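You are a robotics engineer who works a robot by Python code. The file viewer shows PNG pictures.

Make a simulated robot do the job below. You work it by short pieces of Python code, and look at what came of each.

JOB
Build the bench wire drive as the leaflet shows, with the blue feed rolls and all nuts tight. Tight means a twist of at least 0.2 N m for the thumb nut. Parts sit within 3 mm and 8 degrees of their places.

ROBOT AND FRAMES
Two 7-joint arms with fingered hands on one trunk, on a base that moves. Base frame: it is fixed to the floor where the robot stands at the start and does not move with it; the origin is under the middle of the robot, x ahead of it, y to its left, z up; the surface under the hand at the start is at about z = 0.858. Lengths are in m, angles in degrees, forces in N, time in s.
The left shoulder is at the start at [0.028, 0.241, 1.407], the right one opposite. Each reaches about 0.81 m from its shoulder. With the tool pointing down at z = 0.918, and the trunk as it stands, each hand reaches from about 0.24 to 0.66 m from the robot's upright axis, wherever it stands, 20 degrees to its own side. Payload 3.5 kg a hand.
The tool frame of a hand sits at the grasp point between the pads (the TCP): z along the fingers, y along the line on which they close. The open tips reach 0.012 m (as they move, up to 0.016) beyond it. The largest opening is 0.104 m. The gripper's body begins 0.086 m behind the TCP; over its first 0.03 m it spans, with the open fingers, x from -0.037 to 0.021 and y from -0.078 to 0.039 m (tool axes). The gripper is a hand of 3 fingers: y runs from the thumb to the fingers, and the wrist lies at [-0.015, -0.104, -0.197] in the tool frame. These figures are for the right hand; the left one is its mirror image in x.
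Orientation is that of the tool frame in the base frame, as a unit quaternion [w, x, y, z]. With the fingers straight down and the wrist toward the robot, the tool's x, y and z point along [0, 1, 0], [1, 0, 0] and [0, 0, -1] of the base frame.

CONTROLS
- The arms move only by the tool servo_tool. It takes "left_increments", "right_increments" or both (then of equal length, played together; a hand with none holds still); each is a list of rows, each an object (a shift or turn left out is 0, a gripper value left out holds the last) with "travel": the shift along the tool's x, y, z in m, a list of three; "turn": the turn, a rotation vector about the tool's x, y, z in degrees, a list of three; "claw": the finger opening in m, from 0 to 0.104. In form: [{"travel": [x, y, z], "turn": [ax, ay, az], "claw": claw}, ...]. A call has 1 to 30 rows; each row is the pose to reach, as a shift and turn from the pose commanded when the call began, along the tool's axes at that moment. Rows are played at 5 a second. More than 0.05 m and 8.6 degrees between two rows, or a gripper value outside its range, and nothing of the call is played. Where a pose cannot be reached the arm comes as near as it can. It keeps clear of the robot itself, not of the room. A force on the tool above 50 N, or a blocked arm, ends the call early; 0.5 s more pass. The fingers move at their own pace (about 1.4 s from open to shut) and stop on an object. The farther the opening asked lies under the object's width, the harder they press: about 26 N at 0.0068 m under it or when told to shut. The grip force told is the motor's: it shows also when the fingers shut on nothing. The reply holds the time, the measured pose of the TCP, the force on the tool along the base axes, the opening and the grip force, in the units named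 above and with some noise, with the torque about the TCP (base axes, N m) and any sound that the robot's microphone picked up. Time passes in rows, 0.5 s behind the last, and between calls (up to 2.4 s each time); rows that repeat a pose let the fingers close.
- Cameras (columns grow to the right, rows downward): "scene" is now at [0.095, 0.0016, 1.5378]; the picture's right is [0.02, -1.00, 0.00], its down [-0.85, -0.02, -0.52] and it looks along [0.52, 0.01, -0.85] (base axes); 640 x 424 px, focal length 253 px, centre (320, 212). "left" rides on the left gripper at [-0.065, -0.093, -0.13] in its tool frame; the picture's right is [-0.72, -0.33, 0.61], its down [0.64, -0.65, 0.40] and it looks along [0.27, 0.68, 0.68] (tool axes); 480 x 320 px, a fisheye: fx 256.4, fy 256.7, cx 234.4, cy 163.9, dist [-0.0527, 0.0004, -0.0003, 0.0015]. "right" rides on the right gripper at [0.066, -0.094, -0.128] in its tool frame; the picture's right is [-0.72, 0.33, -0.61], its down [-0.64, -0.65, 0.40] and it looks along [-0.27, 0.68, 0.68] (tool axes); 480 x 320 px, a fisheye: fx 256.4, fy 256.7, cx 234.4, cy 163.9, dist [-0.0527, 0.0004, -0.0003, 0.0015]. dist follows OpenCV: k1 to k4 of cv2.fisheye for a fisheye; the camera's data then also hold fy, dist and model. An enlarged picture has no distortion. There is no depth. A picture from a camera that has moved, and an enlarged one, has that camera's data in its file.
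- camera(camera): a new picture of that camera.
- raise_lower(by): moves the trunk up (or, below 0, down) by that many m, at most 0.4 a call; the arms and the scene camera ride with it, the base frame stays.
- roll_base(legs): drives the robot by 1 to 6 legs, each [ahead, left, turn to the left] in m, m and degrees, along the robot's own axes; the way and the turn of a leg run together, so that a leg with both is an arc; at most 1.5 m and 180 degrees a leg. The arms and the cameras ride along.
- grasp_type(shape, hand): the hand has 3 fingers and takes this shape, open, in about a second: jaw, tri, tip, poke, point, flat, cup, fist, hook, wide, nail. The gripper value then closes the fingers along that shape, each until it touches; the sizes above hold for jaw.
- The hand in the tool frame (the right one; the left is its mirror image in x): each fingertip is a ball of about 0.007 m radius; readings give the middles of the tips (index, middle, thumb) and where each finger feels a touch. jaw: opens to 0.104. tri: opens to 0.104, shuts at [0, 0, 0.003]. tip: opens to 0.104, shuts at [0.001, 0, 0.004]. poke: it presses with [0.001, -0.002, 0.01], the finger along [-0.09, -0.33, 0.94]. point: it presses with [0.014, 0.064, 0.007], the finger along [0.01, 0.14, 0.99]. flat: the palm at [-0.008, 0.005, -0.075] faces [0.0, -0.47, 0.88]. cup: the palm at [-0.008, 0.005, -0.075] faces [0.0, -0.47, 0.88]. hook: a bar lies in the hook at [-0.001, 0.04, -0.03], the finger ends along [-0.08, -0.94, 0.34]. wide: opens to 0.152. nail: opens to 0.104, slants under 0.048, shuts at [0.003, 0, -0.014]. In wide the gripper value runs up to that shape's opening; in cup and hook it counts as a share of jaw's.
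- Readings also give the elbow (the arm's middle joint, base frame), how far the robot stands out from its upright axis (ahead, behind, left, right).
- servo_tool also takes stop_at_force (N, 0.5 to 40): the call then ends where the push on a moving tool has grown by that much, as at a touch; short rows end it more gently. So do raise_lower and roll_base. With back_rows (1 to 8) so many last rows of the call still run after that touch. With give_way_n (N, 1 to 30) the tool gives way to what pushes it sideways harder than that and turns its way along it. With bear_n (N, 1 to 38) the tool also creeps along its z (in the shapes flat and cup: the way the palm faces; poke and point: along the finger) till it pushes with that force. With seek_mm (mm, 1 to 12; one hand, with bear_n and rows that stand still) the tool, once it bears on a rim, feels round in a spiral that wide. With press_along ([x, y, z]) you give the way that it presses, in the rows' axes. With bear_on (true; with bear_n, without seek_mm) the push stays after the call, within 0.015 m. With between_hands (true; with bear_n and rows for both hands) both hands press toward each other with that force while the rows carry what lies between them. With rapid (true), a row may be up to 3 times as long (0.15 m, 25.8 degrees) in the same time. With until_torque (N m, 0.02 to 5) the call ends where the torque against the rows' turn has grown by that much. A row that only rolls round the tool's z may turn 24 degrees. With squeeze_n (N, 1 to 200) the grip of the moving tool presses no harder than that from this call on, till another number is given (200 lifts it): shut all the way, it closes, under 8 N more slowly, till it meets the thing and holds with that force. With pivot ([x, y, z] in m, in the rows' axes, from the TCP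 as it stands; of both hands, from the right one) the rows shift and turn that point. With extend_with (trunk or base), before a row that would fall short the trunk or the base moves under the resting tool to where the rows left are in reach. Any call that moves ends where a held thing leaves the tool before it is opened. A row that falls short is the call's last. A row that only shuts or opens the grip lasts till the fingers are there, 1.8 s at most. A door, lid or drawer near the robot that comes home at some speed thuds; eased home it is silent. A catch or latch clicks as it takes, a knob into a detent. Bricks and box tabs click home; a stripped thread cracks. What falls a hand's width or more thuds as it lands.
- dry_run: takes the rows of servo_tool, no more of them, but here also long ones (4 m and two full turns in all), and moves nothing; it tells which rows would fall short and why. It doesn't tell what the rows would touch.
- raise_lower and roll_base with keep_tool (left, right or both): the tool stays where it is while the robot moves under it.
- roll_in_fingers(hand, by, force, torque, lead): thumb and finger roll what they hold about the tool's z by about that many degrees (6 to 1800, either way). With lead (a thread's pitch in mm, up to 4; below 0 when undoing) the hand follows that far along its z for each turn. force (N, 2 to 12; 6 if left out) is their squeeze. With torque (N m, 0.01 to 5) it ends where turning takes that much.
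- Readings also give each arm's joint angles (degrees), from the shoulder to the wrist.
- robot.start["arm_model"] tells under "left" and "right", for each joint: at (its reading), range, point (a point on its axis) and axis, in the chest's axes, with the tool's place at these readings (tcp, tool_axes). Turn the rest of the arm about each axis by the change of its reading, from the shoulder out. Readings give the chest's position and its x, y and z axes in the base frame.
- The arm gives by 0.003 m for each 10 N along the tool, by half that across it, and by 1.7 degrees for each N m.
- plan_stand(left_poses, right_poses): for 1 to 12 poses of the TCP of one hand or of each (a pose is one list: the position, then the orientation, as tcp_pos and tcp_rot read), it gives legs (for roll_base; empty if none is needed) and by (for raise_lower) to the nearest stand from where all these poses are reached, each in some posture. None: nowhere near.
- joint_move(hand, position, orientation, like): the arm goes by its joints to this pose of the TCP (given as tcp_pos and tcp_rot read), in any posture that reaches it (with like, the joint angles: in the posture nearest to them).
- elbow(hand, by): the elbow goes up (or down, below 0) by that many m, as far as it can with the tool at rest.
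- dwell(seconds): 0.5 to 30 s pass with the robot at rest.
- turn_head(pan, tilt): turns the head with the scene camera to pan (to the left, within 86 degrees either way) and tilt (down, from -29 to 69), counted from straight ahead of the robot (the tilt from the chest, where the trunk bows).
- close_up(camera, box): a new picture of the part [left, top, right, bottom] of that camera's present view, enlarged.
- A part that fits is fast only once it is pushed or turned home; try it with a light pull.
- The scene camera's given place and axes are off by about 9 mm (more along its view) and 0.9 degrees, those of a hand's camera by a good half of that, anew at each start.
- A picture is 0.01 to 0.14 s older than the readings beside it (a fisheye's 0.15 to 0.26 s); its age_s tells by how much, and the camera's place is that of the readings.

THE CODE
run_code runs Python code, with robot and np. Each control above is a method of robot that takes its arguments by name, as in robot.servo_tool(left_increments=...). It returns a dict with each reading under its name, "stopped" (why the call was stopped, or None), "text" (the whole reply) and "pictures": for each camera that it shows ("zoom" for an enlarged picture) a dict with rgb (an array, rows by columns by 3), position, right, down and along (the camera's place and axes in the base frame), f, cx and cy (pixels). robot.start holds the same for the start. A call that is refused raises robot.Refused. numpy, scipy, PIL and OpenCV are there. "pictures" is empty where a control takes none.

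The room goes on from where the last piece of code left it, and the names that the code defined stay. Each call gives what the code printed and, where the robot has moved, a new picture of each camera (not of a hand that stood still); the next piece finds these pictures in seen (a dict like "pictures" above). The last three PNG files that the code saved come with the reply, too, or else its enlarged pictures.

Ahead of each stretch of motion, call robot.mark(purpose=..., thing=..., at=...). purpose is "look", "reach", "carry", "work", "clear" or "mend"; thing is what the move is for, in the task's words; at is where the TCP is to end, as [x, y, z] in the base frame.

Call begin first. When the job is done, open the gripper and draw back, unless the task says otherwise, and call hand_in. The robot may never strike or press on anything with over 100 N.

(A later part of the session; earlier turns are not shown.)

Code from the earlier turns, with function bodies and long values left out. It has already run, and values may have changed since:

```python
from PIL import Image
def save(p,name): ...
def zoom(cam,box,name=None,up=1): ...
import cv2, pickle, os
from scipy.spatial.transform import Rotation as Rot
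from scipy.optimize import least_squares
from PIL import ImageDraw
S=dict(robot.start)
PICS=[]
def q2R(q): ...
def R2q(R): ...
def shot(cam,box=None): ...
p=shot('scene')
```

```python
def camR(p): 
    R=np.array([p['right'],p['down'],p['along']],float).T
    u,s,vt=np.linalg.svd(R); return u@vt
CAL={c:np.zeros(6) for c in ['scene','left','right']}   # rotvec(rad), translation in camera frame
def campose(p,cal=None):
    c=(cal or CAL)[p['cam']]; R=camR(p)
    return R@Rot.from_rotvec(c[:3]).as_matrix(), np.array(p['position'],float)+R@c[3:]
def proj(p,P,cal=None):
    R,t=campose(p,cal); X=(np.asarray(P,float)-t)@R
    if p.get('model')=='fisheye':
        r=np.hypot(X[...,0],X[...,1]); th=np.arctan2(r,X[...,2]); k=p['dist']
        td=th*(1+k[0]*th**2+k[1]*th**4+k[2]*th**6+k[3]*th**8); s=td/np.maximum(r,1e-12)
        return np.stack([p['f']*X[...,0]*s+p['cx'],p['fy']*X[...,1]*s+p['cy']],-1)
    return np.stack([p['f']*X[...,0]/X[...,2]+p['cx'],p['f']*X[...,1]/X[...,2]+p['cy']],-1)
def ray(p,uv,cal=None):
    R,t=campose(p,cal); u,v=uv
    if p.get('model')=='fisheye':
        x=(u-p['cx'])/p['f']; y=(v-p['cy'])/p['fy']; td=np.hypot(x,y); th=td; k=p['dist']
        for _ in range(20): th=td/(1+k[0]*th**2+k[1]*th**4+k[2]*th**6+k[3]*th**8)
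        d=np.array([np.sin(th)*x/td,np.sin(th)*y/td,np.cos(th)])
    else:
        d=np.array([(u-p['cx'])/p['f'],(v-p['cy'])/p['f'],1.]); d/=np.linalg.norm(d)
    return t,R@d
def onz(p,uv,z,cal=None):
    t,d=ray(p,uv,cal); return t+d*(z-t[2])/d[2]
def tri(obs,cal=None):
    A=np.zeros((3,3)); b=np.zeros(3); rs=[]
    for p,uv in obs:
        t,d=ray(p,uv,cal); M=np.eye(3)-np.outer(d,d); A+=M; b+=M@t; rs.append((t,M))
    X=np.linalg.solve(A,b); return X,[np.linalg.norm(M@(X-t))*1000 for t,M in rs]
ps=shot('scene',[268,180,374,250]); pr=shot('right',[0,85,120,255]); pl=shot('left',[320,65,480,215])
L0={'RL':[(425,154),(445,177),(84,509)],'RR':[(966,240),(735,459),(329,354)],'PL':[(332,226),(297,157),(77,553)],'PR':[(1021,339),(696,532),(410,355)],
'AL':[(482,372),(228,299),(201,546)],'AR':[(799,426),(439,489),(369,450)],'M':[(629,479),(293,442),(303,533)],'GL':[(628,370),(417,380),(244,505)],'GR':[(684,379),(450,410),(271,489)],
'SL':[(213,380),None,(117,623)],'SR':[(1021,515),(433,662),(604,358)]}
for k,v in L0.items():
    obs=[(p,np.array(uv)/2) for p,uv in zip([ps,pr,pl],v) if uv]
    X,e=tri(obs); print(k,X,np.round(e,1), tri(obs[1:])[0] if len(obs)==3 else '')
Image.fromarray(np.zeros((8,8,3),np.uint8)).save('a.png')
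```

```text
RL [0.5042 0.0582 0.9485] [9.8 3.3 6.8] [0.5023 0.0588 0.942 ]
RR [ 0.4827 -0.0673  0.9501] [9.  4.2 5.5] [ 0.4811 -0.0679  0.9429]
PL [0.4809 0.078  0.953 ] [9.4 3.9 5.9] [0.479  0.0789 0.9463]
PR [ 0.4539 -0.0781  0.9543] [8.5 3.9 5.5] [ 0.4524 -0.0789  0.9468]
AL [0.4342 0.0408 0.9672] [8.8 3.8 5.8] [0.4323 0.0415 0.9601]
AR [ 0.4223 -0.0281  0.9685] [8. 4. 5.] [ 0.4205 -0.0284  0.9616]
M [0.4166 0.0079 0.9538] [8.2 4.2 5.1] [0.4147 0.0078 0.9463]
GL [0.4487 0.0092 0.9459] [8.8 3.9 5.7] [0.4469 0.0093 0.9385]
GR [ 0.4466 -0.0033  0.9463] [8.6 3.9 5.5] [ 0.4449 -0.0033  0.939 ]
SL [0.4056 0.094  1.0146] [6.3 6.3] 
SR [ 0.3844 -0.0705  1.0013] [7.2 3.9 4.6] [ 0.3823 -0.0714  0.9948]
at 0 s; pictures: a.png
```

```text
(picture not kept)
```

```python
from scipy import ndimage as ndi
from scipy.optimize import minimize
FULL={}
def full(cam):
    p=shot(cam); FULL[cam]=p; return p
def look(cam,P,half=None,mag=6.0):
    """enlarged picture around 3D point P"""
    f=FULL[cam]; P=np.asarray(P,float)
    H,W=f['rgb'].shape[:2]
    c=proj(f,P)
    if cam=='scene':
        hw,hh=W/mag/2,H/mag/2
    else:
        R,t=campose(f); X=(P-t)@R; th=np.arctan2(np.hypot(X[0],X[1]),X[2])
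        hw=hh=480/mag/2*np.cos(th)**1.5/1.0
    if half is not None:
        d=np.linalg.norm(P-campose(f)[1]); h=half/d*f['f']
        if cam=='scene': hh=max(hh,h); hw=hh*W/H
        else: hw=hh=max(hh,h)
    b=[max(0,c[0]-hw),max(0,c[1]-hh),min(W,c[0]+hw),min(H,c[1]+hh)]
    return shot(cam,b)
def patch(p,C,half,n=200,ax=None):
    """orthographic patch on plane through C; image up = +x, image left = +y by default"""
    g=(np.arange(n)-(n-1)/2)*(2*half/n)
    U,V=np.meshgrid(g,g)
    e1,e2=(np.array([0,-1.,0]),np.array([-1.,0,0])) if ax is None else ax
    P=np.asarray(C)+U[...,None]*e1+V[...,None]*e2
    uv=proj(p,P).astype(np.float32)-0.5
    return cv2.remap(p['rgb'],uv[...,0],uv[...,1],cv2.INTER_CUBIC,borderValue=0)
def samp(img,uv):
    return np.stack([ndi.map_coordinates(img[...,c],[uv[...,1]-0.5,uv[...,0]-0.5],order=1,mode='nearest') for c in range(3)],-1)
def fitcirc(p,C,r,srch=0.003,rr=(0.85,1.15),arc=None,d=None,sign=0,ax=None):
    """fit horizontal circle near C; returns centre on that plane, radius, score"""
    C=np.asarray(C,float); img=p['rgb'].astype(np.float32)
    e1,e2=(np.array([1.,0,0]),np.array([0,1.,0])) if ax is None else ax
    px=0.001/np.linalg.norm(proj(p,C+0.001*e2)-proj(p,C)); d=d or max(1.0*px,0.00015)
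    img=ndi.gaussian_filter(img,(0.6,0.6,0))
    a=np.linspace(0,2*np.pi,72,endpoint=False) if arc is None else np.radians(np.linspace(arc[0],arc[1],60))
    E=np.cos(a)[:,None]*e1+np.sin(a)[:,None]*e2
    def sc(x):
        x=np.atleast_2d(x); c=C+x[:,0:1]*e1+x[:,1:2]*e2
        i=samp(img,proj(p,c[:,None]+E[None]*(x[:,2]-d)[:,None,None])); o=samp(img,proj(p,c[:,None]+E[None]*(x[:,2]+d)[:,None,None]))
        if sign: g=np.maximum(sign*(i-o).sum(-1)/1.7,0)
        else: g=np.linalg.norm(i-o,axis=-1)
        return np.sqrt(g+1).mean(-1)
    st=max(d,srch/14); g=np.arange(-srch,srch+1e-9,st); rs=np.arange(r*rr[0],r*rr[1]+1e-9,max(d,r*(rr[1]-rr[0])/8))
    G=np.array(np.meshgrid(g,g,rs)).reshape(3,-1).T; s=sc(G); x=G[np.argmax(s)]
    o=minimize(lambda y:-sc(y/1000)[0],x*1000,method='Nelder-Mead',options=dict(xatol=0.005,fatol=1e-4,initial_simplex=x*1000+np.vstack([np.zeros(3),np.eye(3)*d*700])))
    x=o.x/1000
    return C+x[0]*e1+x[1]*e2,x[2],-o.fun
def sheet(items,name,n=200,cols=6,gain=True):
    """items: (p,C,r,half,label)"""
    rows=(len(items)+cols-1)//cols; im=Image.new('RGB',(cols*n,rows*n)); 
    for i,it in enumerate(items):
        p,C,r,half,lab=it[:5]; ax=it[5] if len(it)>5 else None
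        a=patch(p,C,half,n,ax).astype(float)
        if gain: a=255*np.clip(a/max(np.percentile(a,99.5),1),0,1)**0.75
        t=Image.fromarray(a.astype(np.uint8)); D=ImageDraw.Draw(t); c=(n-1)/2
        for rk in np.atleast_1d(r):
            R=rk/half*n/2
            for k in range(0,360,15): D.point((c+R*np.cos(np.radians(k)),c+R*np.sin(np.radians(k))),fill=(0,255,0))
        D.line([c-3,c,c+3,c],fill=(255,0,0)); D.line([c,c-3,c,c+3],fill=(255,0,0)); D.text((2,2),lab,fill=(255,255,0))
        im.paste(t,((i%cols)*n,(i//cols)*n))
    im.save(name)
for c in ['scene','left','right']: full(c)
LM={k:tri([(p,np.array(uv)/2) for p,uv in zip([ps,pr,pl],v) if uv])[0] for k,v in L0.items()}
LM['SL'][2]=1.001
RAD={'RL':.0025,'RR':.0025,'PL':.0025,'PR':.0025,'AL':.002,'AR':.002,'M':.0035,'GL':.0013,'GR':.0013,'SL':.002,'SR':.002}
items=[];OBS=[]
for ci,(cam,p0) in enumerate(zip(['scene','right','left'],[ps,pr,pl])):
    for k,v in L0.items():
        if not v[ci]: continue
        C=onz(p0,np.array(v[ci])/2,LM[k][2]); p=look(cam,C)
        C2,r,s=fitcirc(p,C,RAD[k],srch=0.0008,rr=(0.75,1.2))
        items.append((p,C2,r,0.008,f'{cam[0]} {k} {r*1000:.2f} f{p["f"]:.0f}'))
sheet(items,'a.png',n=200,cols=6)
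```

```text
at 0 s; pictures: a.png
```

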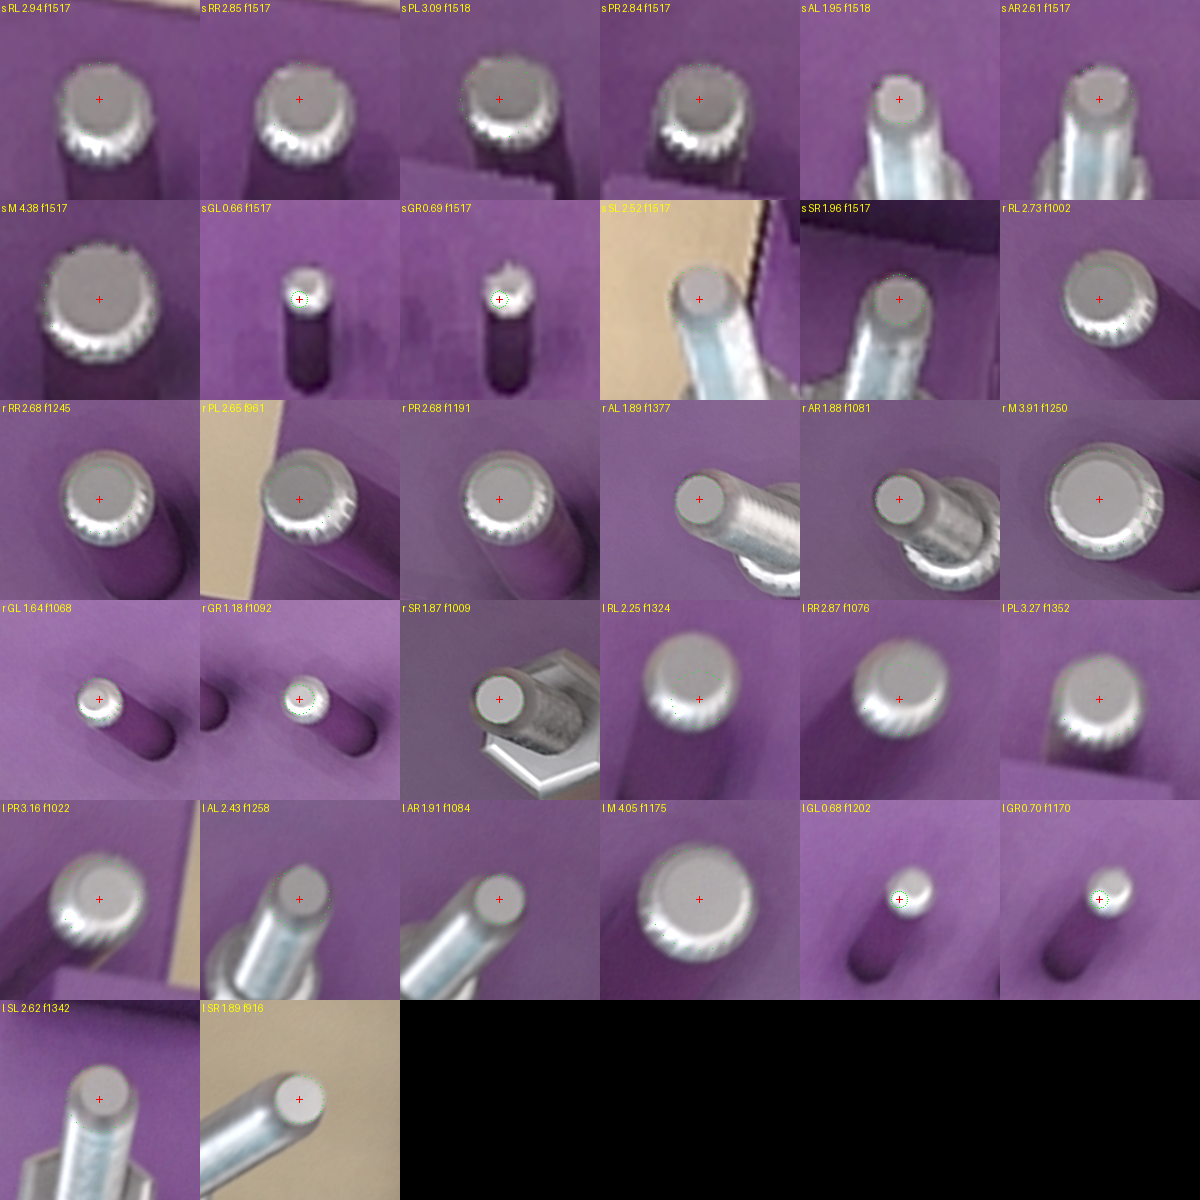

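```python
def fitdisc(p,C,r,srch=0.0015,sat=30,free=False,ax=None):
    C=np.asarray(C,float); img=ndi.gaussian_filter(p['rgb'].astype(np.float32),(0.6,0.6,0))
    e1,e2=(np.array([1.,0,0]),np.array([0,1.,0])) if ax is None else ax
    px=0.001/np.linalg.norm(proj(p,C+0.001*e2)-proj(p,C)); d=max(0.8*px,0.00025)
    a=np.linspace(0,2*np.pi,48,endpoint=False); E=np.cos(a)[:,None]*e1+np.sin(a)[:,None]*e2
    def sc(x):
        x=np.atleast_2d(x); c=C+x[:,0:1]*e1+x[:,1:2]*e2; R=x[:,2] if x.shape[1]>2 else np.full(len(x),r)
        ring=lambda rad: samp(img,proj(p,c[:,None]+E[None]*rad[:,None,None]))
        m=np.median(ring(R*0.45),axis=1)[:,None]
        f=lambda I: np.tanh(np.linalg.norm(I-m,axis=-1)/sat).mean(-1)
        return f(ring(R+d))-f(ring(R-d))-0.5*f(ring(R*0.6))
    st=max(d*0.6,srch/15); g=np.arange(-srch,srch+1e-9,st); G=np.array(np.meshgrid(g,g)).reshape(2,-1).T
    x=G[np.argmax(sc(G))]
    if free: x=np.append(x,r)
    n=len(x)
    o=minimize(lambda y:-sc(y/1000)[0],x*1000,method='Nelder-Mead',options=dict(xatol=0.005,fatol=1e-5,initial_simplex=x*1000+np.vstack([np.zeros(n),np.eye(n)*0.2])))
    x=o.x/1000
    return C+x[0]*e1+x[1]*e2,(x[2] if free else r),-o.fun
RAD={'RL':.0027,'RR':.0027,'PL':.0027,'PR':.0027,'AL':.0019,'AR':.0019,'M':.0039,'GL':.001,'GR':.001,'SL':.0019,'SR':.0019}
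it2=[]
for p,C,r,h,lab in items:
    k=lab.split()[1]
    if k[0]=='G': C2,r,s=fitcirc(p,C,0.00185,srch=0.0012,rr=(0.95,1.05),sign=1,d=0.0003)
    else: C2,r,s=fitdisc(p,C,RAD[k])
    it2.append((p,C2,r,0.008,f'{p["cam"][0]} {k} {s:.2f}'))
sheet(it2,'a.png')
def tool(h,SS=None):
    SS=SS or S; return np.array(SS[h+'_tcp_pos']),q2R(SS[h+'_tcp_rot'])
def tips(h,SS=None):
    SS=SS or S; t,R=tool(h,SS); return t+np.array(SS[h+'_fingertips'])@R.T
def facing(p,C):
    R,t=campose(p); d=C-t; d/=np.linalg.norm(d); e1=R[:,0]-d*(R[:,0]@d); e1/=np.linalg.norm(e1); return e1,np.cross(d,e1)
it3=[]
for h in ['left','right']:
    for cam in [h,'scene']:
        for i,T in enumerate(tips(h)):
            p=look(cam,T,0.02); it3.append((p,T,0.007,0.02,f'{cam} {h} {i}',facing(p,T)))
sheet(it3,'b.png',n=400,cols=3)
```

```text
at 0 s; pictures: a.png, b.png
```

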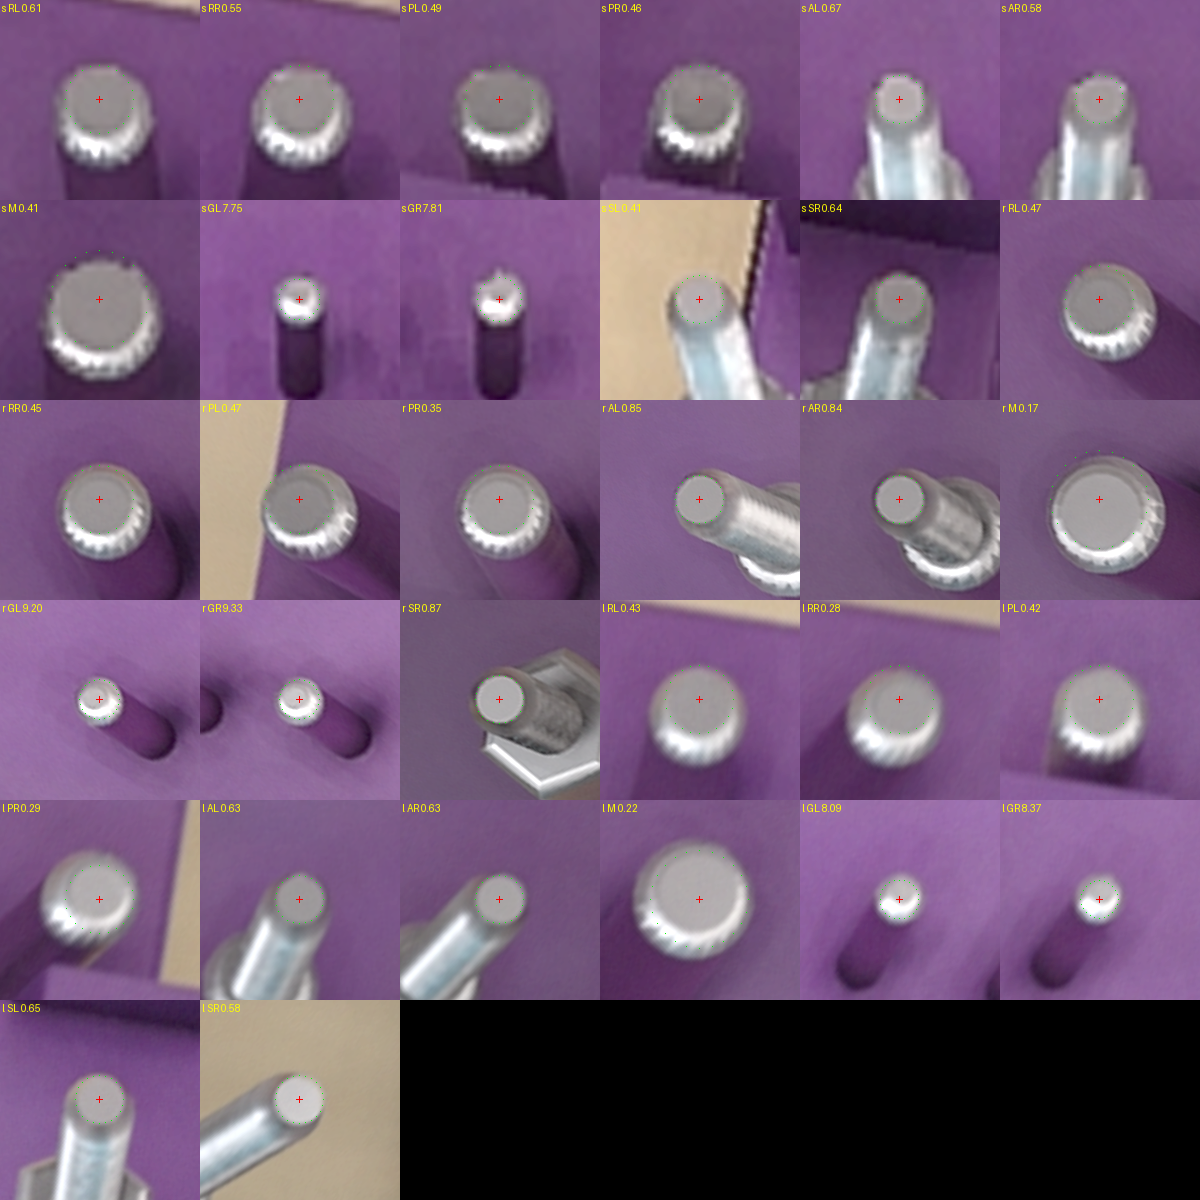

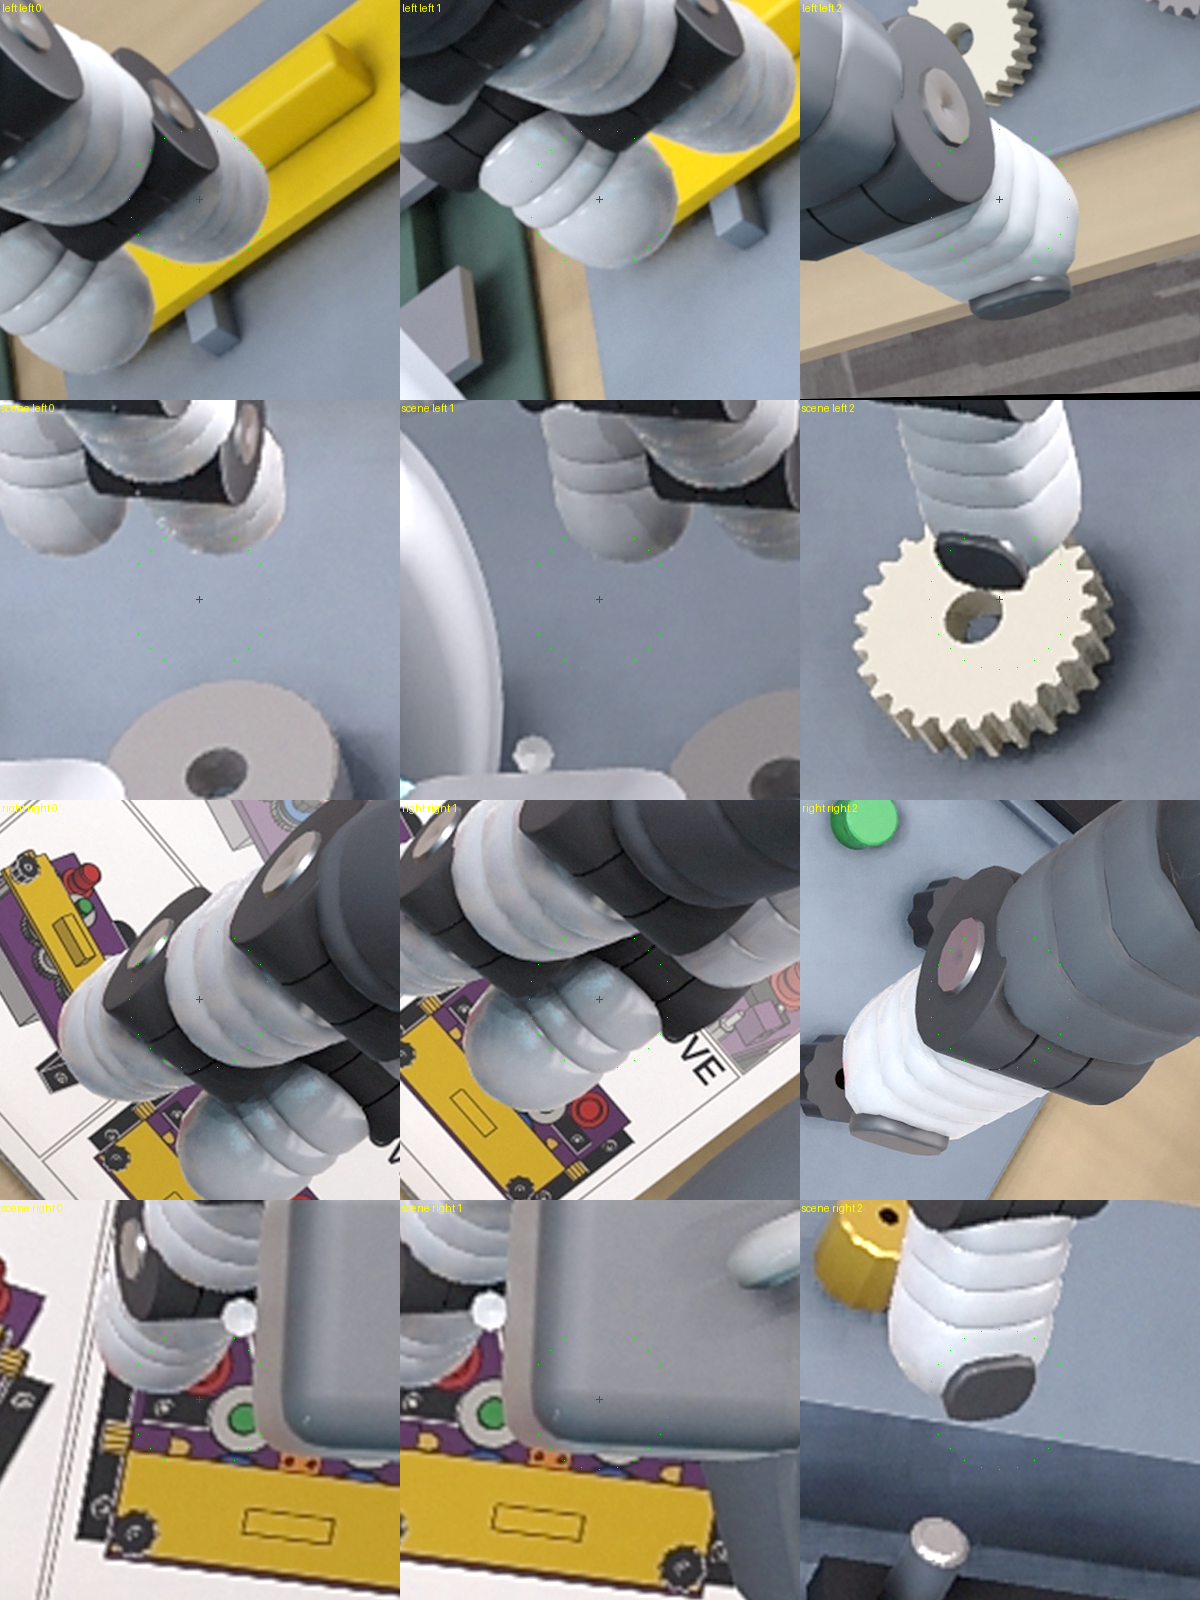

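```python
def patchpt(it,px,n):
    p,C,r,half=it[:4]; e1,e2=it[5] if len(it)>5 else (np.array([0,-1.,0]),np.array([-1.,0,0]))
    s=2*half/n; return C+(px[0]-(n-1)/2)*s*e1+(px[1]-(n-1)/2)*s*e2
OBS=[]  # dict(p,name,uv,sig(m))
def addobs(p,name,C,sig=0.0002): OBS.append(dict(p=p,name=name,uv=proj(p,C),sig=sig))
fix={('scene','M'):(100,107),('right','M'):(100,112),('right','RL'):(100,100),('right','RR'):(100,104),('right','PR'):(101,104),('left','M'):(100,93),('left','PR'):(100,95),
     ('right','GL'):(96,98),('right','GR'):(96,96),('left','GL'):(102,94),('left','GR'):(102,94),('scene','GL'):(100,91),('scene','GR'):(100,91)}
for it in it2:
    p,C=it[:2]; k=it[4].split()[1]
    if (p['cam'],k) in fix: C=patchpt(it,fix[(p['cam'],k)],200)
    addobs(p,k,C,0.00015 if k[0] in 'AS' else 0.0003)
FIXED={}
guess={0:((199,193),(-40,110)),1:((210,200),(-40,130)),3:((218,87),(0,130)),4:((222,94),(20,180)),6:((128,233),(70,200)),7:((134,243),(50,210)),9:((165,124),(50,180))}
it4=[]
for i,(g,arc) in guess.items():
    it=it3[i]; C=patchpt(it,g,400); C2,r,s=fitcirc(it[0],C,0.0068,srch=0.0008,rr=(0.97,1.03),arc=arc,ax=it[5],d=0.0003)
    it4.append((it[0],C2,r,0.012,it[4]+f' r{r*1000:.2f}',it[5])); print(it[4],(C2-C)*1000,r)
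sheet(it4,'a.png',n=300,cols=4)
```

```text
left left 0 [0.0233 0.1033 0.0727] 0.0070166096301898335
left left 1 [0.0556 0.0519 0.0921] 0.006830783348171532
scene left 0 [-0.1229 -0.3591 -0.266 ] 0.0064837577793938695
scene left 1 [ 0.1822 -0.2762  0.0118] 0.006924283044678933
right right 0 [0.0866 0.1071 0.0511] 0.007005942068956603
right right 1 [0.2413 0.2006 0.1614] 0.007177077637978533
scene right 0 [-0.0227  0.4235 -0.2514] 0.006792466819774601
at 0 s; pictures: a.png
```

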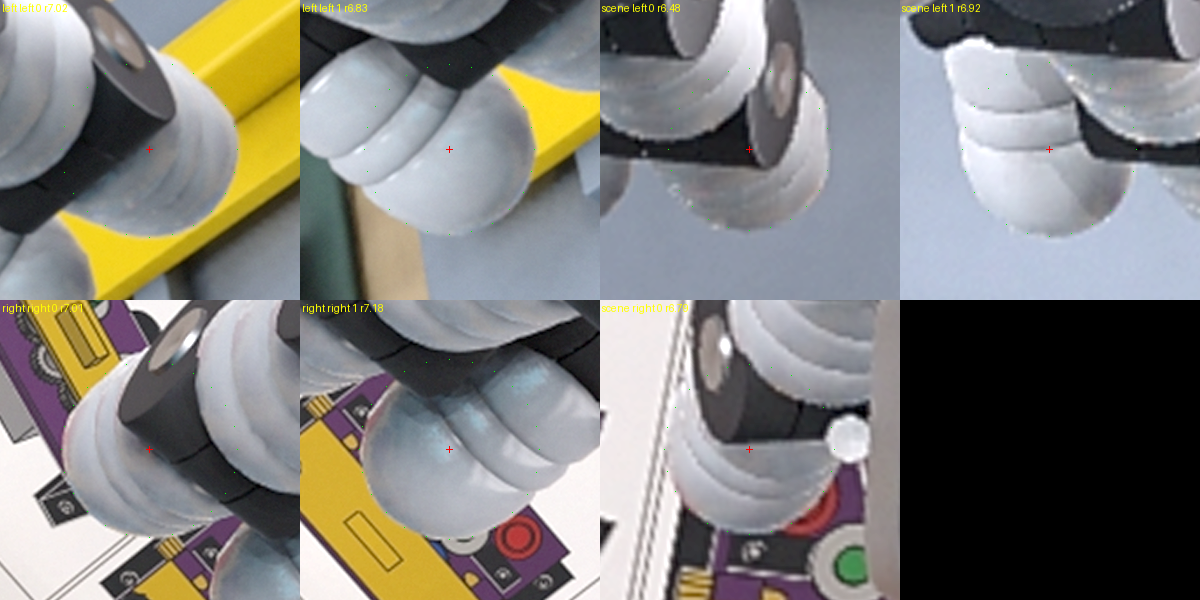

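```python
for it in it4:
    _,h,i=it[4].split()[:3]; nm=f'tip_{h}_{i}_0'; FIXED[nm]=(tips(h)[int(i)],0.001); addobs(it[0],nm,it[1],0.0003)
SAMEZ=[('RL','RR'),('PL','PR'),('AL','AR'),('SL','SR'),('GL','GR')]
def station(p): return (p['cam'],)+tuple(np.round(p['position'],4))+tuple(np.round(p['along'],4))
STN={}
def BA(verbose=True,stn_t=0.0003,stn_r=0.03):
    names=sorted({o['name'] for o in OBS}); cams=['scene','left','right']
    sts=sorted({station(o['p']) for o in OBS})
    for n in names:
        if n not in LM: LM[n]=FIXED[n][0].copy() if n in FIXED else tri([(o['p'],o['uv']) for o in OBS if o['name']==n])[0]
    ni={n:i for i,n in enumerate(names)}; si={s:i for i,s in enumerate(sts)}
    R0=np.array([camR(o['p']) for o in OBS]); T0=np.array([o['p']['position'] for o in OBS],float)
    Z={c:np.zeros(6) for c in cams}
    D=np.array([camR(o['p']).T@ray(o['p'],o['uv'],Z)[1] for o in OBS])
    ci=np.array([cams.index(o['p']['cam']) for o in OBS]); li=np.array([ni[o['name']] for o in OBS]); sj=np.array([si[station(o['p'])] for o in OBS]); sg=np.array([o['sig'] for o in OBS])
    A=np.cross(D,[0.3,0.9,0.1]); A/=np.linalg.norm(A,axis=1)[:,None]; B=np.cross(D,A)
    pri=np.array([[np.radians(.9)/1.3]*3+[.006]*3]+[[np.radians(.55)/1.3]*3+[.004]*3]*2)
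    nl=len(names); ns=len(sts); spr=np.array([np.radians(stn_r)]*3+[stn_t]*3)
    def res(x,raw=False):
        c=x[:18].reshape(3,6); L=x[18:18+3*nl].reshape(-1,3); st=x[18+3*nl:].reshape(-1,6)
        cc=c[ci]+st[sj]
        Rc=Rot.from_rotvec(cc[:,:3]).as_matrix(); X=np.einsum('nji,nj->ni',R0,L[li]-T0)-cc[:,3:]; X=np.einsum('nji,nj->ni',Rc,X)
        e=np.stack([(X*A).sum(1),(X*B).sum(1)],1)
        if raw: return e
        e=e/sg[:,None]; n2=(e**2).sum(1,keepdims=True); e=e*np.sqrt(2*4*(np.sqrt(1+n2/4)-1)/np.maximum(n2,1e-12))
        r=[e.ravel(),(c/pri).ravel(),(st/spr).ravel()]
        for n,(P,s) in FIXED.items():
            if n in ni: r.append((L[ni[n]]-P)/s)
        r.append(np.array([(L[ni[a],2]-L[ni[b],2])/0.0001 for a,b in SAMEZ if a in ni and b in ni]))
        return np.concatenate(r)
    x0=np.concatenate([np.concatenate([CAL[c] for c in cams]),np.concatenate([LM[n] for n in names]),np.concatenate([STN.get(s,np.zeros(6)) for s in sts])])
    o=least_squares(res,x0,x_scale=0.001,method='lm'); x=o.x
    cov=np.linalg.pinv(o.jac.T@o.jac); sd=np.sqrt(np.diag(cov))
    for i,c in enumerate(cams): CAL[c]=x[6*i:6*i+6].copy()
    for n in names: LM[n]=x[18+3*ni[n]:21+3*ni[n]].copy()
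    for s in sts: STN[s]=x[18+3*nl+6*si[s]:24+3*nl+6*si[s]].copy()
    e=np.linalg.norm(res(x,True),axis=1)
    print('rms mm',np.sqrt((e**2).mean())*1000,'n',len(e),'cost',2*o.cost)
    for i,c in enumerate(cams): print(c,np.degrees(CAL[c][:3]).round(3),(CAL[c][3:]*1000).round(2),'sd',np.degrees(sd[6*i:6*i+3]).round(2),(sd[6*i+3:6*i+6]*1000).round(2))
    print('bad:',[(OBS[i]['p']['cam'],OBS[i]['p']['id'],OBS[i]['name'],round(e[i]*1000,2)) for i in np.where(e>3*sg)[0]])
    if verbose:
        for n in names:
            if verbose is True or n in verbose: print(n,LM[n],(sd[18+3*ni[n]:21+3*ni[n]]*1000).round(2))
BA()
for a,b in SAMEZ:
    d=LM[a]-LM[b]; print(a,b,np.linalg.norm(d)*1000,np.degrees(np.arctan2(-d[0],d[1])))
ps_l=shot('scene',[160,135,310,250]); ps_r=shot('scene',[360,160,500,290])
print(ps_l['f'],ps_r['f'])
P0={'pin':(ps_l,(674,682),.883),'g1':(ps_l,(497,662),.872),'g2':(ps_l,(317,629),.872),'b1':(ps_l,(748,525),.873),'b2':(ps_l,(398,467),.873),'r1':(ps_l,(807,376),.873),'r2':(ps_l,(571,496),.873),'w1':(ps_l,(640,349),.873),'gh1':(ps_l,(908,183),.875),
'n1':(ps_r,(463,460),.883),'n2':(ps_r,(651,468),.883),'n3':(ps_r,(481,358),.883),'n4':(ps_r,(659,348),.883),'c1':(ps_r,(561,328),.873),'c2':(ps_r,(738,678),.873),'k1':(ps_r,(463,565),.895),'k2':(ps_r,(650,658),.895),
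'ap1':(ps_r,(450,188),.89),'ap2':(ps_r,(651,219),.89),'ah1':(ps_r,(535,228),.873),'ah2':(ps_r,(733,258),.873),'z1':(ps_r,(472,81),.9),'z2':(ps_r,(637,105),.9),'o1':(ps_r,(602,537),.89),'o2':(ps_r,(608,564),.89)}
G0={k:onz(p,np.array(uv)/2,z) for k,(p,uv,z) in P0.items()}
def vis(cam,C,m=6):
    f=FULL[cam]; uv=proj(f,C); H,W=f['rgb'].shape[:2]; R,t=campose(f)
    return m<uv[0]<W-m and m<uv[1]<H-m and ((C-t)@R)[2]>0.25*np.linalg.norm(C-t)
its={}
for cam in ['scene','left','right']:
    its[cam]=[(look(cam,C,0.022),C,0.005,0.025,f'{cam[0]} {k}') for k,C in G0.items() if vis(cam,C)]
    sheet(its[cam],cam+'.png',n=200,cols=6)
```

```text
rms mm 0.1398373634207885 n 39 cost 23.55178994549456
scene [-0.48   0.022 -0.294] [ 0.83  6.49 -7.66] sd [0.26 0.21 0.14] [2.38 2.45 1.58]
left [ 0.408 -0.601  0.07 ] [ 1.82  1.49 -0.31] sd [0.28 0.25 0.16] [1.19 1.22 1.88]
right [-0.242 -0.061 -0.642] [ 6.55 -4.16  0.98] sd [0.23 0.28 0.15] [1.28 1.02 2.36]
bad: []
AL [0.4367 0.0409 0.9566] [2.44 0.75 3.82]
AR [ 0.4251 -0.03    0.9566] [2.33 0.66 3.82]
GL [0.4521 0.0085 0.9342] [2.61 0.71 4.13]
GR [ 0.4501 -0.0043  0.9342] [2.59 0.69 4.13]
M [0.419  0.0074 0.9409] [2.37 0.7  4.02]
PL [0.485  0.0795 0.9423] [2.9  1.03 4.12]
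PR [ 0.4581 -0.082   0.9423] [2.63 0.83 4.12]
RL [0.5094 0.0592 0.9382] [3.09 0.95 4.21]
RR [ 0.488  -0.0705  0.9382] [2.86 0.78 4.21]
SL [0.4141 0.0953 0.9889] [2.24 0.96 3.43]
SR [ 0.3862 -0.0741  0.989 ] [2.   0.8  3.43]
tip_left_0_0 [0.4218 0.1828 1.1428] [0.81 0.73 0.82]
tip_left_1_0 [0.4228 0.2007 1.1412] [0.82 0.75 0.83]
tip_right_0_0 [ 0.5011 -0.2006  1.1591] [0.85 0.74 0.82]
tip_right_1_0 [ 0.5019 -0.2181  1.1579] [0.85 0.76 0.84]
RL RR 131.47245324972027 -9.35997694101629
PL PR 163.79528055018878 -9.442105927859153
AL AR 71.8479795219083 -9.30093487852285
SL SR 171.69270139789685 -9.374625491030692
GL GR 12.948750625135107 -9.18332139741044
932.5 824.9
at 0 s; pictures: scene.png, left.png, right.png
```

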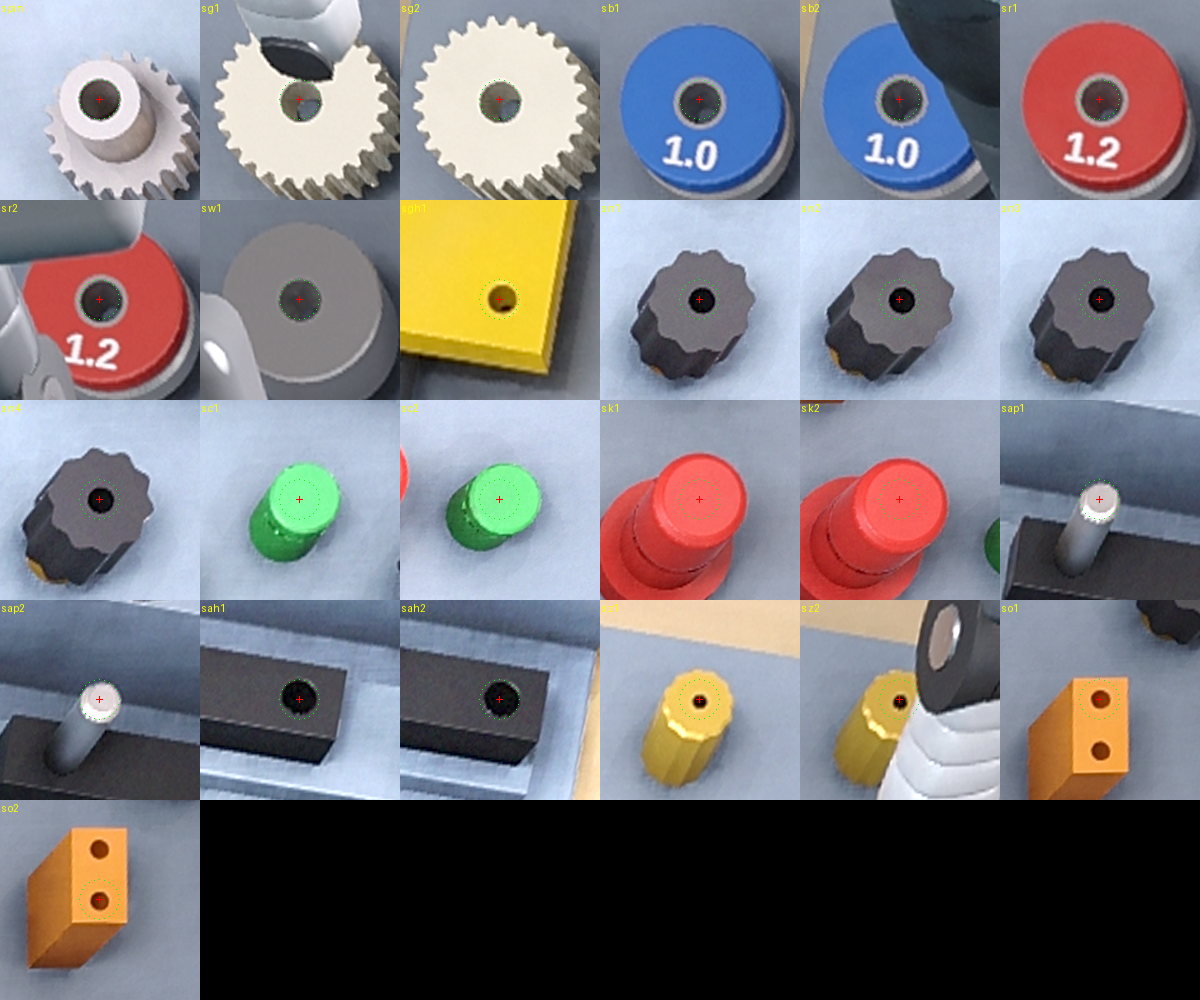

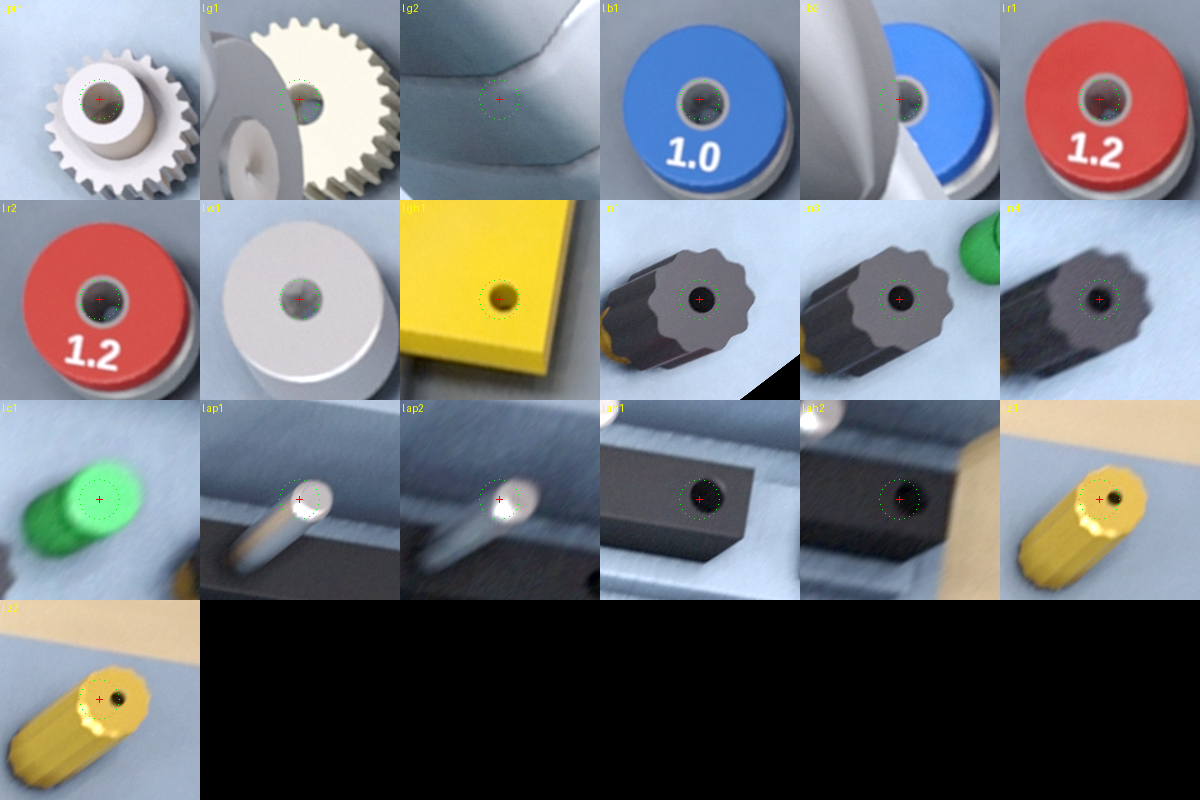

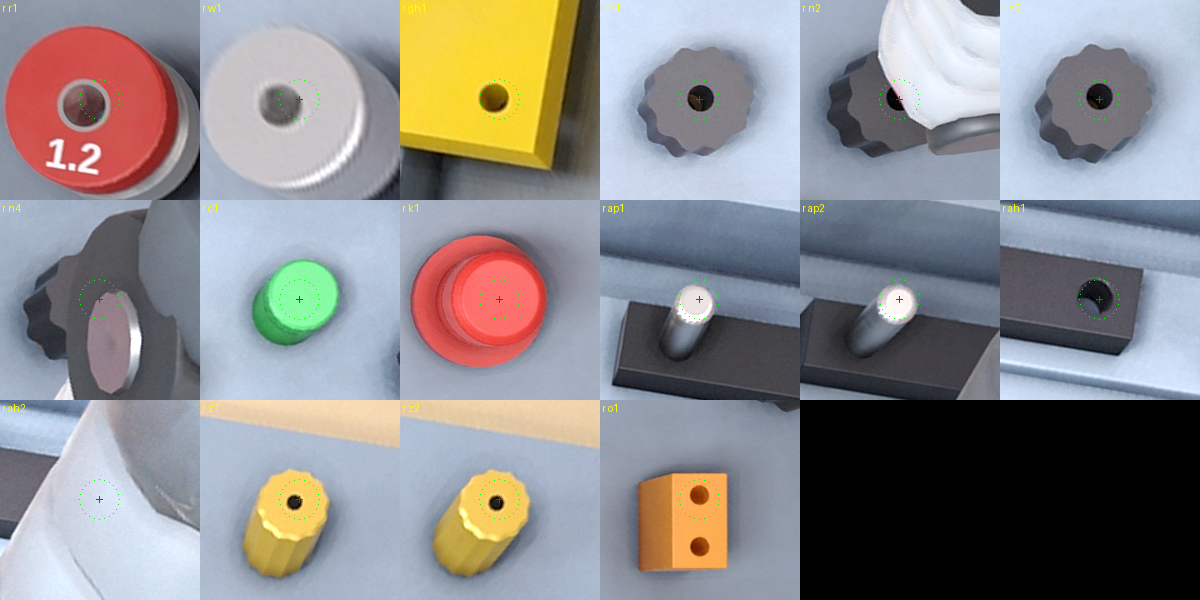

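```python
HR={'pin':.0053,'g':.0053,'b':.0053,'r':.0053,'w':.0053,'gh':.0037,'n':.0033,'ah':.0044,'z':.0019,'o':.0024}
def kind(k): return k.rstrip('0123456789')
skip={'left':['g1','g2','b2'],'right':['n2','n4','ah2'],'scene':[]}
out=[]
for cam in its:
    for p,C,_,_,lab in its[cam]:
        k=lab.split()[1]; kd=kind(k)
        if k in skip[cam]: continue
        if kd in('b','r'): C2,r,s=fitcirc(p,C,.0066,srch=0.005,rr=(0.97,1.03),d=0.0004)
        elif kd in HR: C2,r,s=fitcirc(p,C,HR[kd],srch=0.005,rr=(0.95,1.05),sign=-1,d=0.0004)
        elif kd=='c': C2,r,s=fitcirc(p,C,.0087,srch=0.003,rr=(0.97,1.03),sign=1,d=0.0004); 
        elif kd=='k': C2,r,s=fitdisc(p,C,.0098,srch=0.002,sat=15,free=True)
        elif kd=='ap': C2,r,s=fitcirc(p,C,.0048,srch=0.005,rr=(0.97,1.03),sign=1,d=0.0004)
        out.append((p,C2,r,max(0.008,r*1.4),f'{cam[0]} {k} {r*1000:.2f}'))
sheet(out,'a.png',n=150,cols=9)
```

```text
at 0 s; pictures: a.png
```

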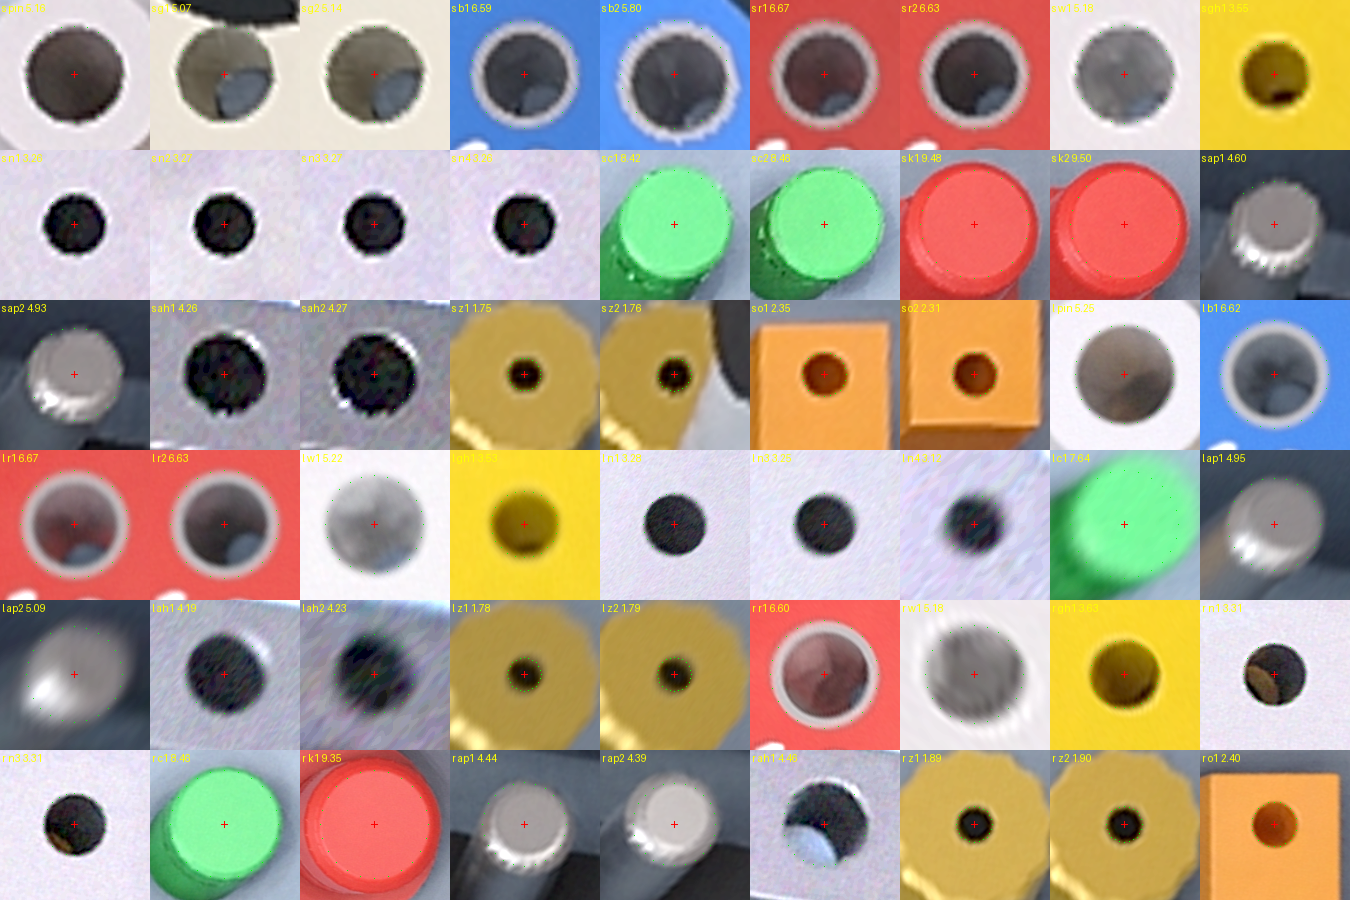

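```python
for p,C,r,h,lab in out:
    k=lab.split()[1]; kd=kind(k)
    if (p['cam'],k) in [('left','c1')]: continue
    addobs(p,k,C,0.0006 if kd=='ap' or (p['cam'],k)==('scene','b2') else 0.00015)
    if k not in LM: LM[k]=G0[k].copy()
SAMEZ+= [('b1','r1'),('b1','r2'),('b1','b2'),('g1','g2'),('n1','n2'),('n1','n3'),('n1','n4'),('c1','c2'),('k1','k2'),('ap1','ap2'),('ah1','ah2'),('z1','z2'),('o1','o2')]
FIXED['g1']=(G0['g1'],0.003)
BA()
for a,b in SAMEZ[:5]:
    d=LM[a]-LM[b]; print(a,b,np.linalg.norm(d)*1000,np.degrees(np.arctan2(-d[0],d[1])))
```

```text
rms mm 0.11943807053001136 n 92 cost 31.935074821043994
scene [-0.287 -0.069 -0.282] [ 1.73  8.31 -7.22] sd [0.2  0.15 0.13] [1.81 1.91 1.42]
left [ 0.446 -0.765  0.083] [2.23 1.66 0.13] sd [0.18 0.16 0.12] [0.98 0.96 1.47]
right [-0.266  0.023 -0.563] [ 6.32 -4.26  1.96] sd [0.18 0.18 0.13] [1.   0.86 1.77]
bad: []
AL [0.4383 0.0412 0.955 ] [1.62 0.63 2.3 ]
AR [ 0.4266 -0.0299  0.955 ] [1.58 0.62 2.3 ]
GL [0.4538 0.0087 0.9325] [1.72 0.63 2.43]
GR [ 0.4517 -0.0041  0.9325] [1.71 0.63 2.43]
M [0.4204 0.0076 0.9392] [1.6  0.64 2.43]
PL [0.4869 0.08   0.9405] [1.84 0.76 2.4 ]
PR [ 0.4597 -0.0821  0.9406] [1.74 0.73 2.4 ]
RL [0.5114 0.0596 0.9365] [1.93 0.72 2.42]
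RR [ 0.4898 -0.0705  0.9365] [1.85 0.7  2.42]
SL [0.4155 0.0957 0.9874] [1.54 0.74 2.19]
SR [ 0.3873 -0.0741  0.9875] [1.43 0.71 2.18]
ah1 [ 0.556  -0.2886  0.8745] [2.37 1.48 2.86]
ah2 [ 0.5404 -0.3825  0.8745] [2.4  1.89 2.86]
ap1 [ 0.564  -0.2433  0.8935] [2.44 1.41 2.91]
ap2 [ 0.548  -0.3372  0.8935] [2.44 1.84 2.91]
b1 [0.495  0.2275 0.8782] [1.98 1.34 2.74]
b2 [0.5213 0.3818 0.8782] [2.35 2.22 2.75]
c1 [ 0.5008 -0.2949  0.8701] [2.21 1.51 2.95]
c2 [ 0.3291 -0.3398  0.8701] [1.7  1.81 2.95]
g1 [0.4308 0.3197 0.8722] [1.72 1.47 2.52]
g2 [0.4438 0.3971 0.8722] [1.85 1.8  2.52]
gh1 [0.6906 0.1848 0.8755] [2.8  1.38 2.83]
k1 [ 0.3673 -0.2222  0.8944] [1.66 1.22 2.74]
k2 [ 0.327  -0.2932  0.8944] [1.63 1.55 2.74]
n1 [ 0.4233 -0.234   0.8808] [1.82 1.24 2.73]
n2 [ 0.4217 -0.3171  0.8808] [1.9  1.58 2.73]
n3 [ 0.4769 -0.2496  0.8808] [2.03 1.28 2.73]
n4 [ 0.4843 -0.333   0.8808] [2.15 1.64 2.73]
o1 [ 0.385  -0.2862  0.8868] [1.8  1.47 2.81]
o2 [ 0.372  -0.2861  0.8868] [1.77 1.49 2.81]
pin [0.4158 0.2405 0.8889] [1.94 1.49 3.21]
r1 [0.5737 0.2143 0.8782] [2.33 1.35 2.74]
r2 [0.5078 0.3045 0.8782] [2.1  1.73 2.75]
tip_left_0_0 [0.4217 0.1828 1.1429] [0.8  0.71 0.8 ]
tip_left_1_0 [0.4228 0.2007 1.1413] [0.8  0.73 0.81]
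tip_right_0_0 [ 0.5011 -0.2007  1.1591] [0.84 0.73 0.81]
tip_right_1_0 [ 0.5019 -0.2181  1.1579] [0.85 0.76 0.83]
w1 [0.5865 0.2913 0.8781] [2.45 1.71 2.78]
z1 [ 0.622  -0.2592  0.9043] [2.58 1.39 2.77]
z2 [ 0.609  -0.3382  0.9043] [2.58 1.73 2.78]
RL RR 131.91006698148772 -9.428542387240253
PL PR 164.34322074898014 -9.514311863690093
AL AR 72.05475626702368 -9.364860506467988
SL SR 172.12232624784392 -9.402736290326866
GL GR 12.986946494169501 -9.23718142808559
at 0 s; pictures: none, as the robot has not moved
```

```python
def side(p,C,r,z0,z1,w=None,s=10,lab='',dirn=None):
    """rectify on the vertical plane tangent to the cylinder (C,r) facing the camera; s px/mm"""
    R,t=campose(p); d=t-C if dirn is None else np.array(dirn,float); d=np.array([d[0],d[1],0]); d/=np.linalg.norm(d); e=np.array([-d[1],d[0],0])
    w=w or max(r*1.3,0.008); nx=int(2*w*1000*s); nz=int((z1-z0)*1000*s)
    U,V=np.meshgrid((np.arange(nx)-(nx-1)/2)/s/1000,z1-(np.arange(nz)+.5)/s/1000)
    P=np.array([C[0],C[1],0])+d*r+U[...,None]*e+V[...,None]*np.array([0,0,1.])
    uv=proj(p,P).astype(np.float32)-0.5
    a=cv2.remap(p['rgb'],uv[...,0],uv[...,1],cv2.INTER_CUBIC).astype(float); a=255*np.clip(a/max(np.percentile(a,99.5),1),0,1)**0.7
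    im=Image.fromarray(a.astype(np.uint8)); D=ImageDraw.Draw(im)
    for zz in range(int(np.ceil(z0*1000)),int(z1*1000)+1):
        y=(z1*1000-zz)*s; L=8 if zz%5==0 else 3
        D.line([nx/2-L,y,nx/2+L,y],fill=(0,255,0) if zz%5 else (255,0,0))
        if zz%5==0: D.text((nx/2+12,y-5),str(zz),fill=(255,255,0))
    D.text((2,2),lab,fill=(0,255,255)); return im
def strip(ims,name,W=1400):
    x=y=h=0; pos=[]
    for i in ims:
        if x+i.width>W and x>0: x=0;y+=h+4;h=0
        pos.append((x,y)); x+=i.width+4; h=max(h,i.height)
    o=Image.new('RGB',(max(p[0]+i.width for p,i in zip(pos,ims)),y+h))
    for p,i in zip(pos,ims): o.paste(i,p)
    o.save(name)
def sd_(cam,k,r,z0,z1,w=0.01):
    C=LM[k]; p=look(cam,np.array([C[0],C[1],(z0+z1)/2]),0.03); return side(p,C,r,z0,z1,w,8,f'{cam[0]} {k} r{r*1000}')
strip([sd_('scene','M',.005,.915,.945),sd_('left','M',.005,.915,.945),sd_('scene','AL',.005,.915,.96),sd_('left','AR',.005,.915,.96),sd_('scene','RL',.004,.915,.945),sd_('scene','GL',.002,.915,.945),sd_('left','SR',.0065,.915,.995),sd_('left','SR',.003,.955,.995),
 sd_('scene','pin',.01,.85,.895),sd_('scene','pin',.019,.85,.895),sd_('scene','g2',.0215,.85,.885),sd_('scene','b1',.02,.85,.885),sd_('right','r1',.02,.85,.885),sd_('scene','w1',.02,.85,.885),sd_('left','n1',.0125,.85,.885),sd_('left','c1',.009,.85,.885),sd_('scene','k1',.0165,.85,.9),sd_('left','z1',.0088,.875,.91),sd_('left','ap1',.005,.86,.9)],'a.png')
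```

```text
at 0 s; pictures: a.png
```

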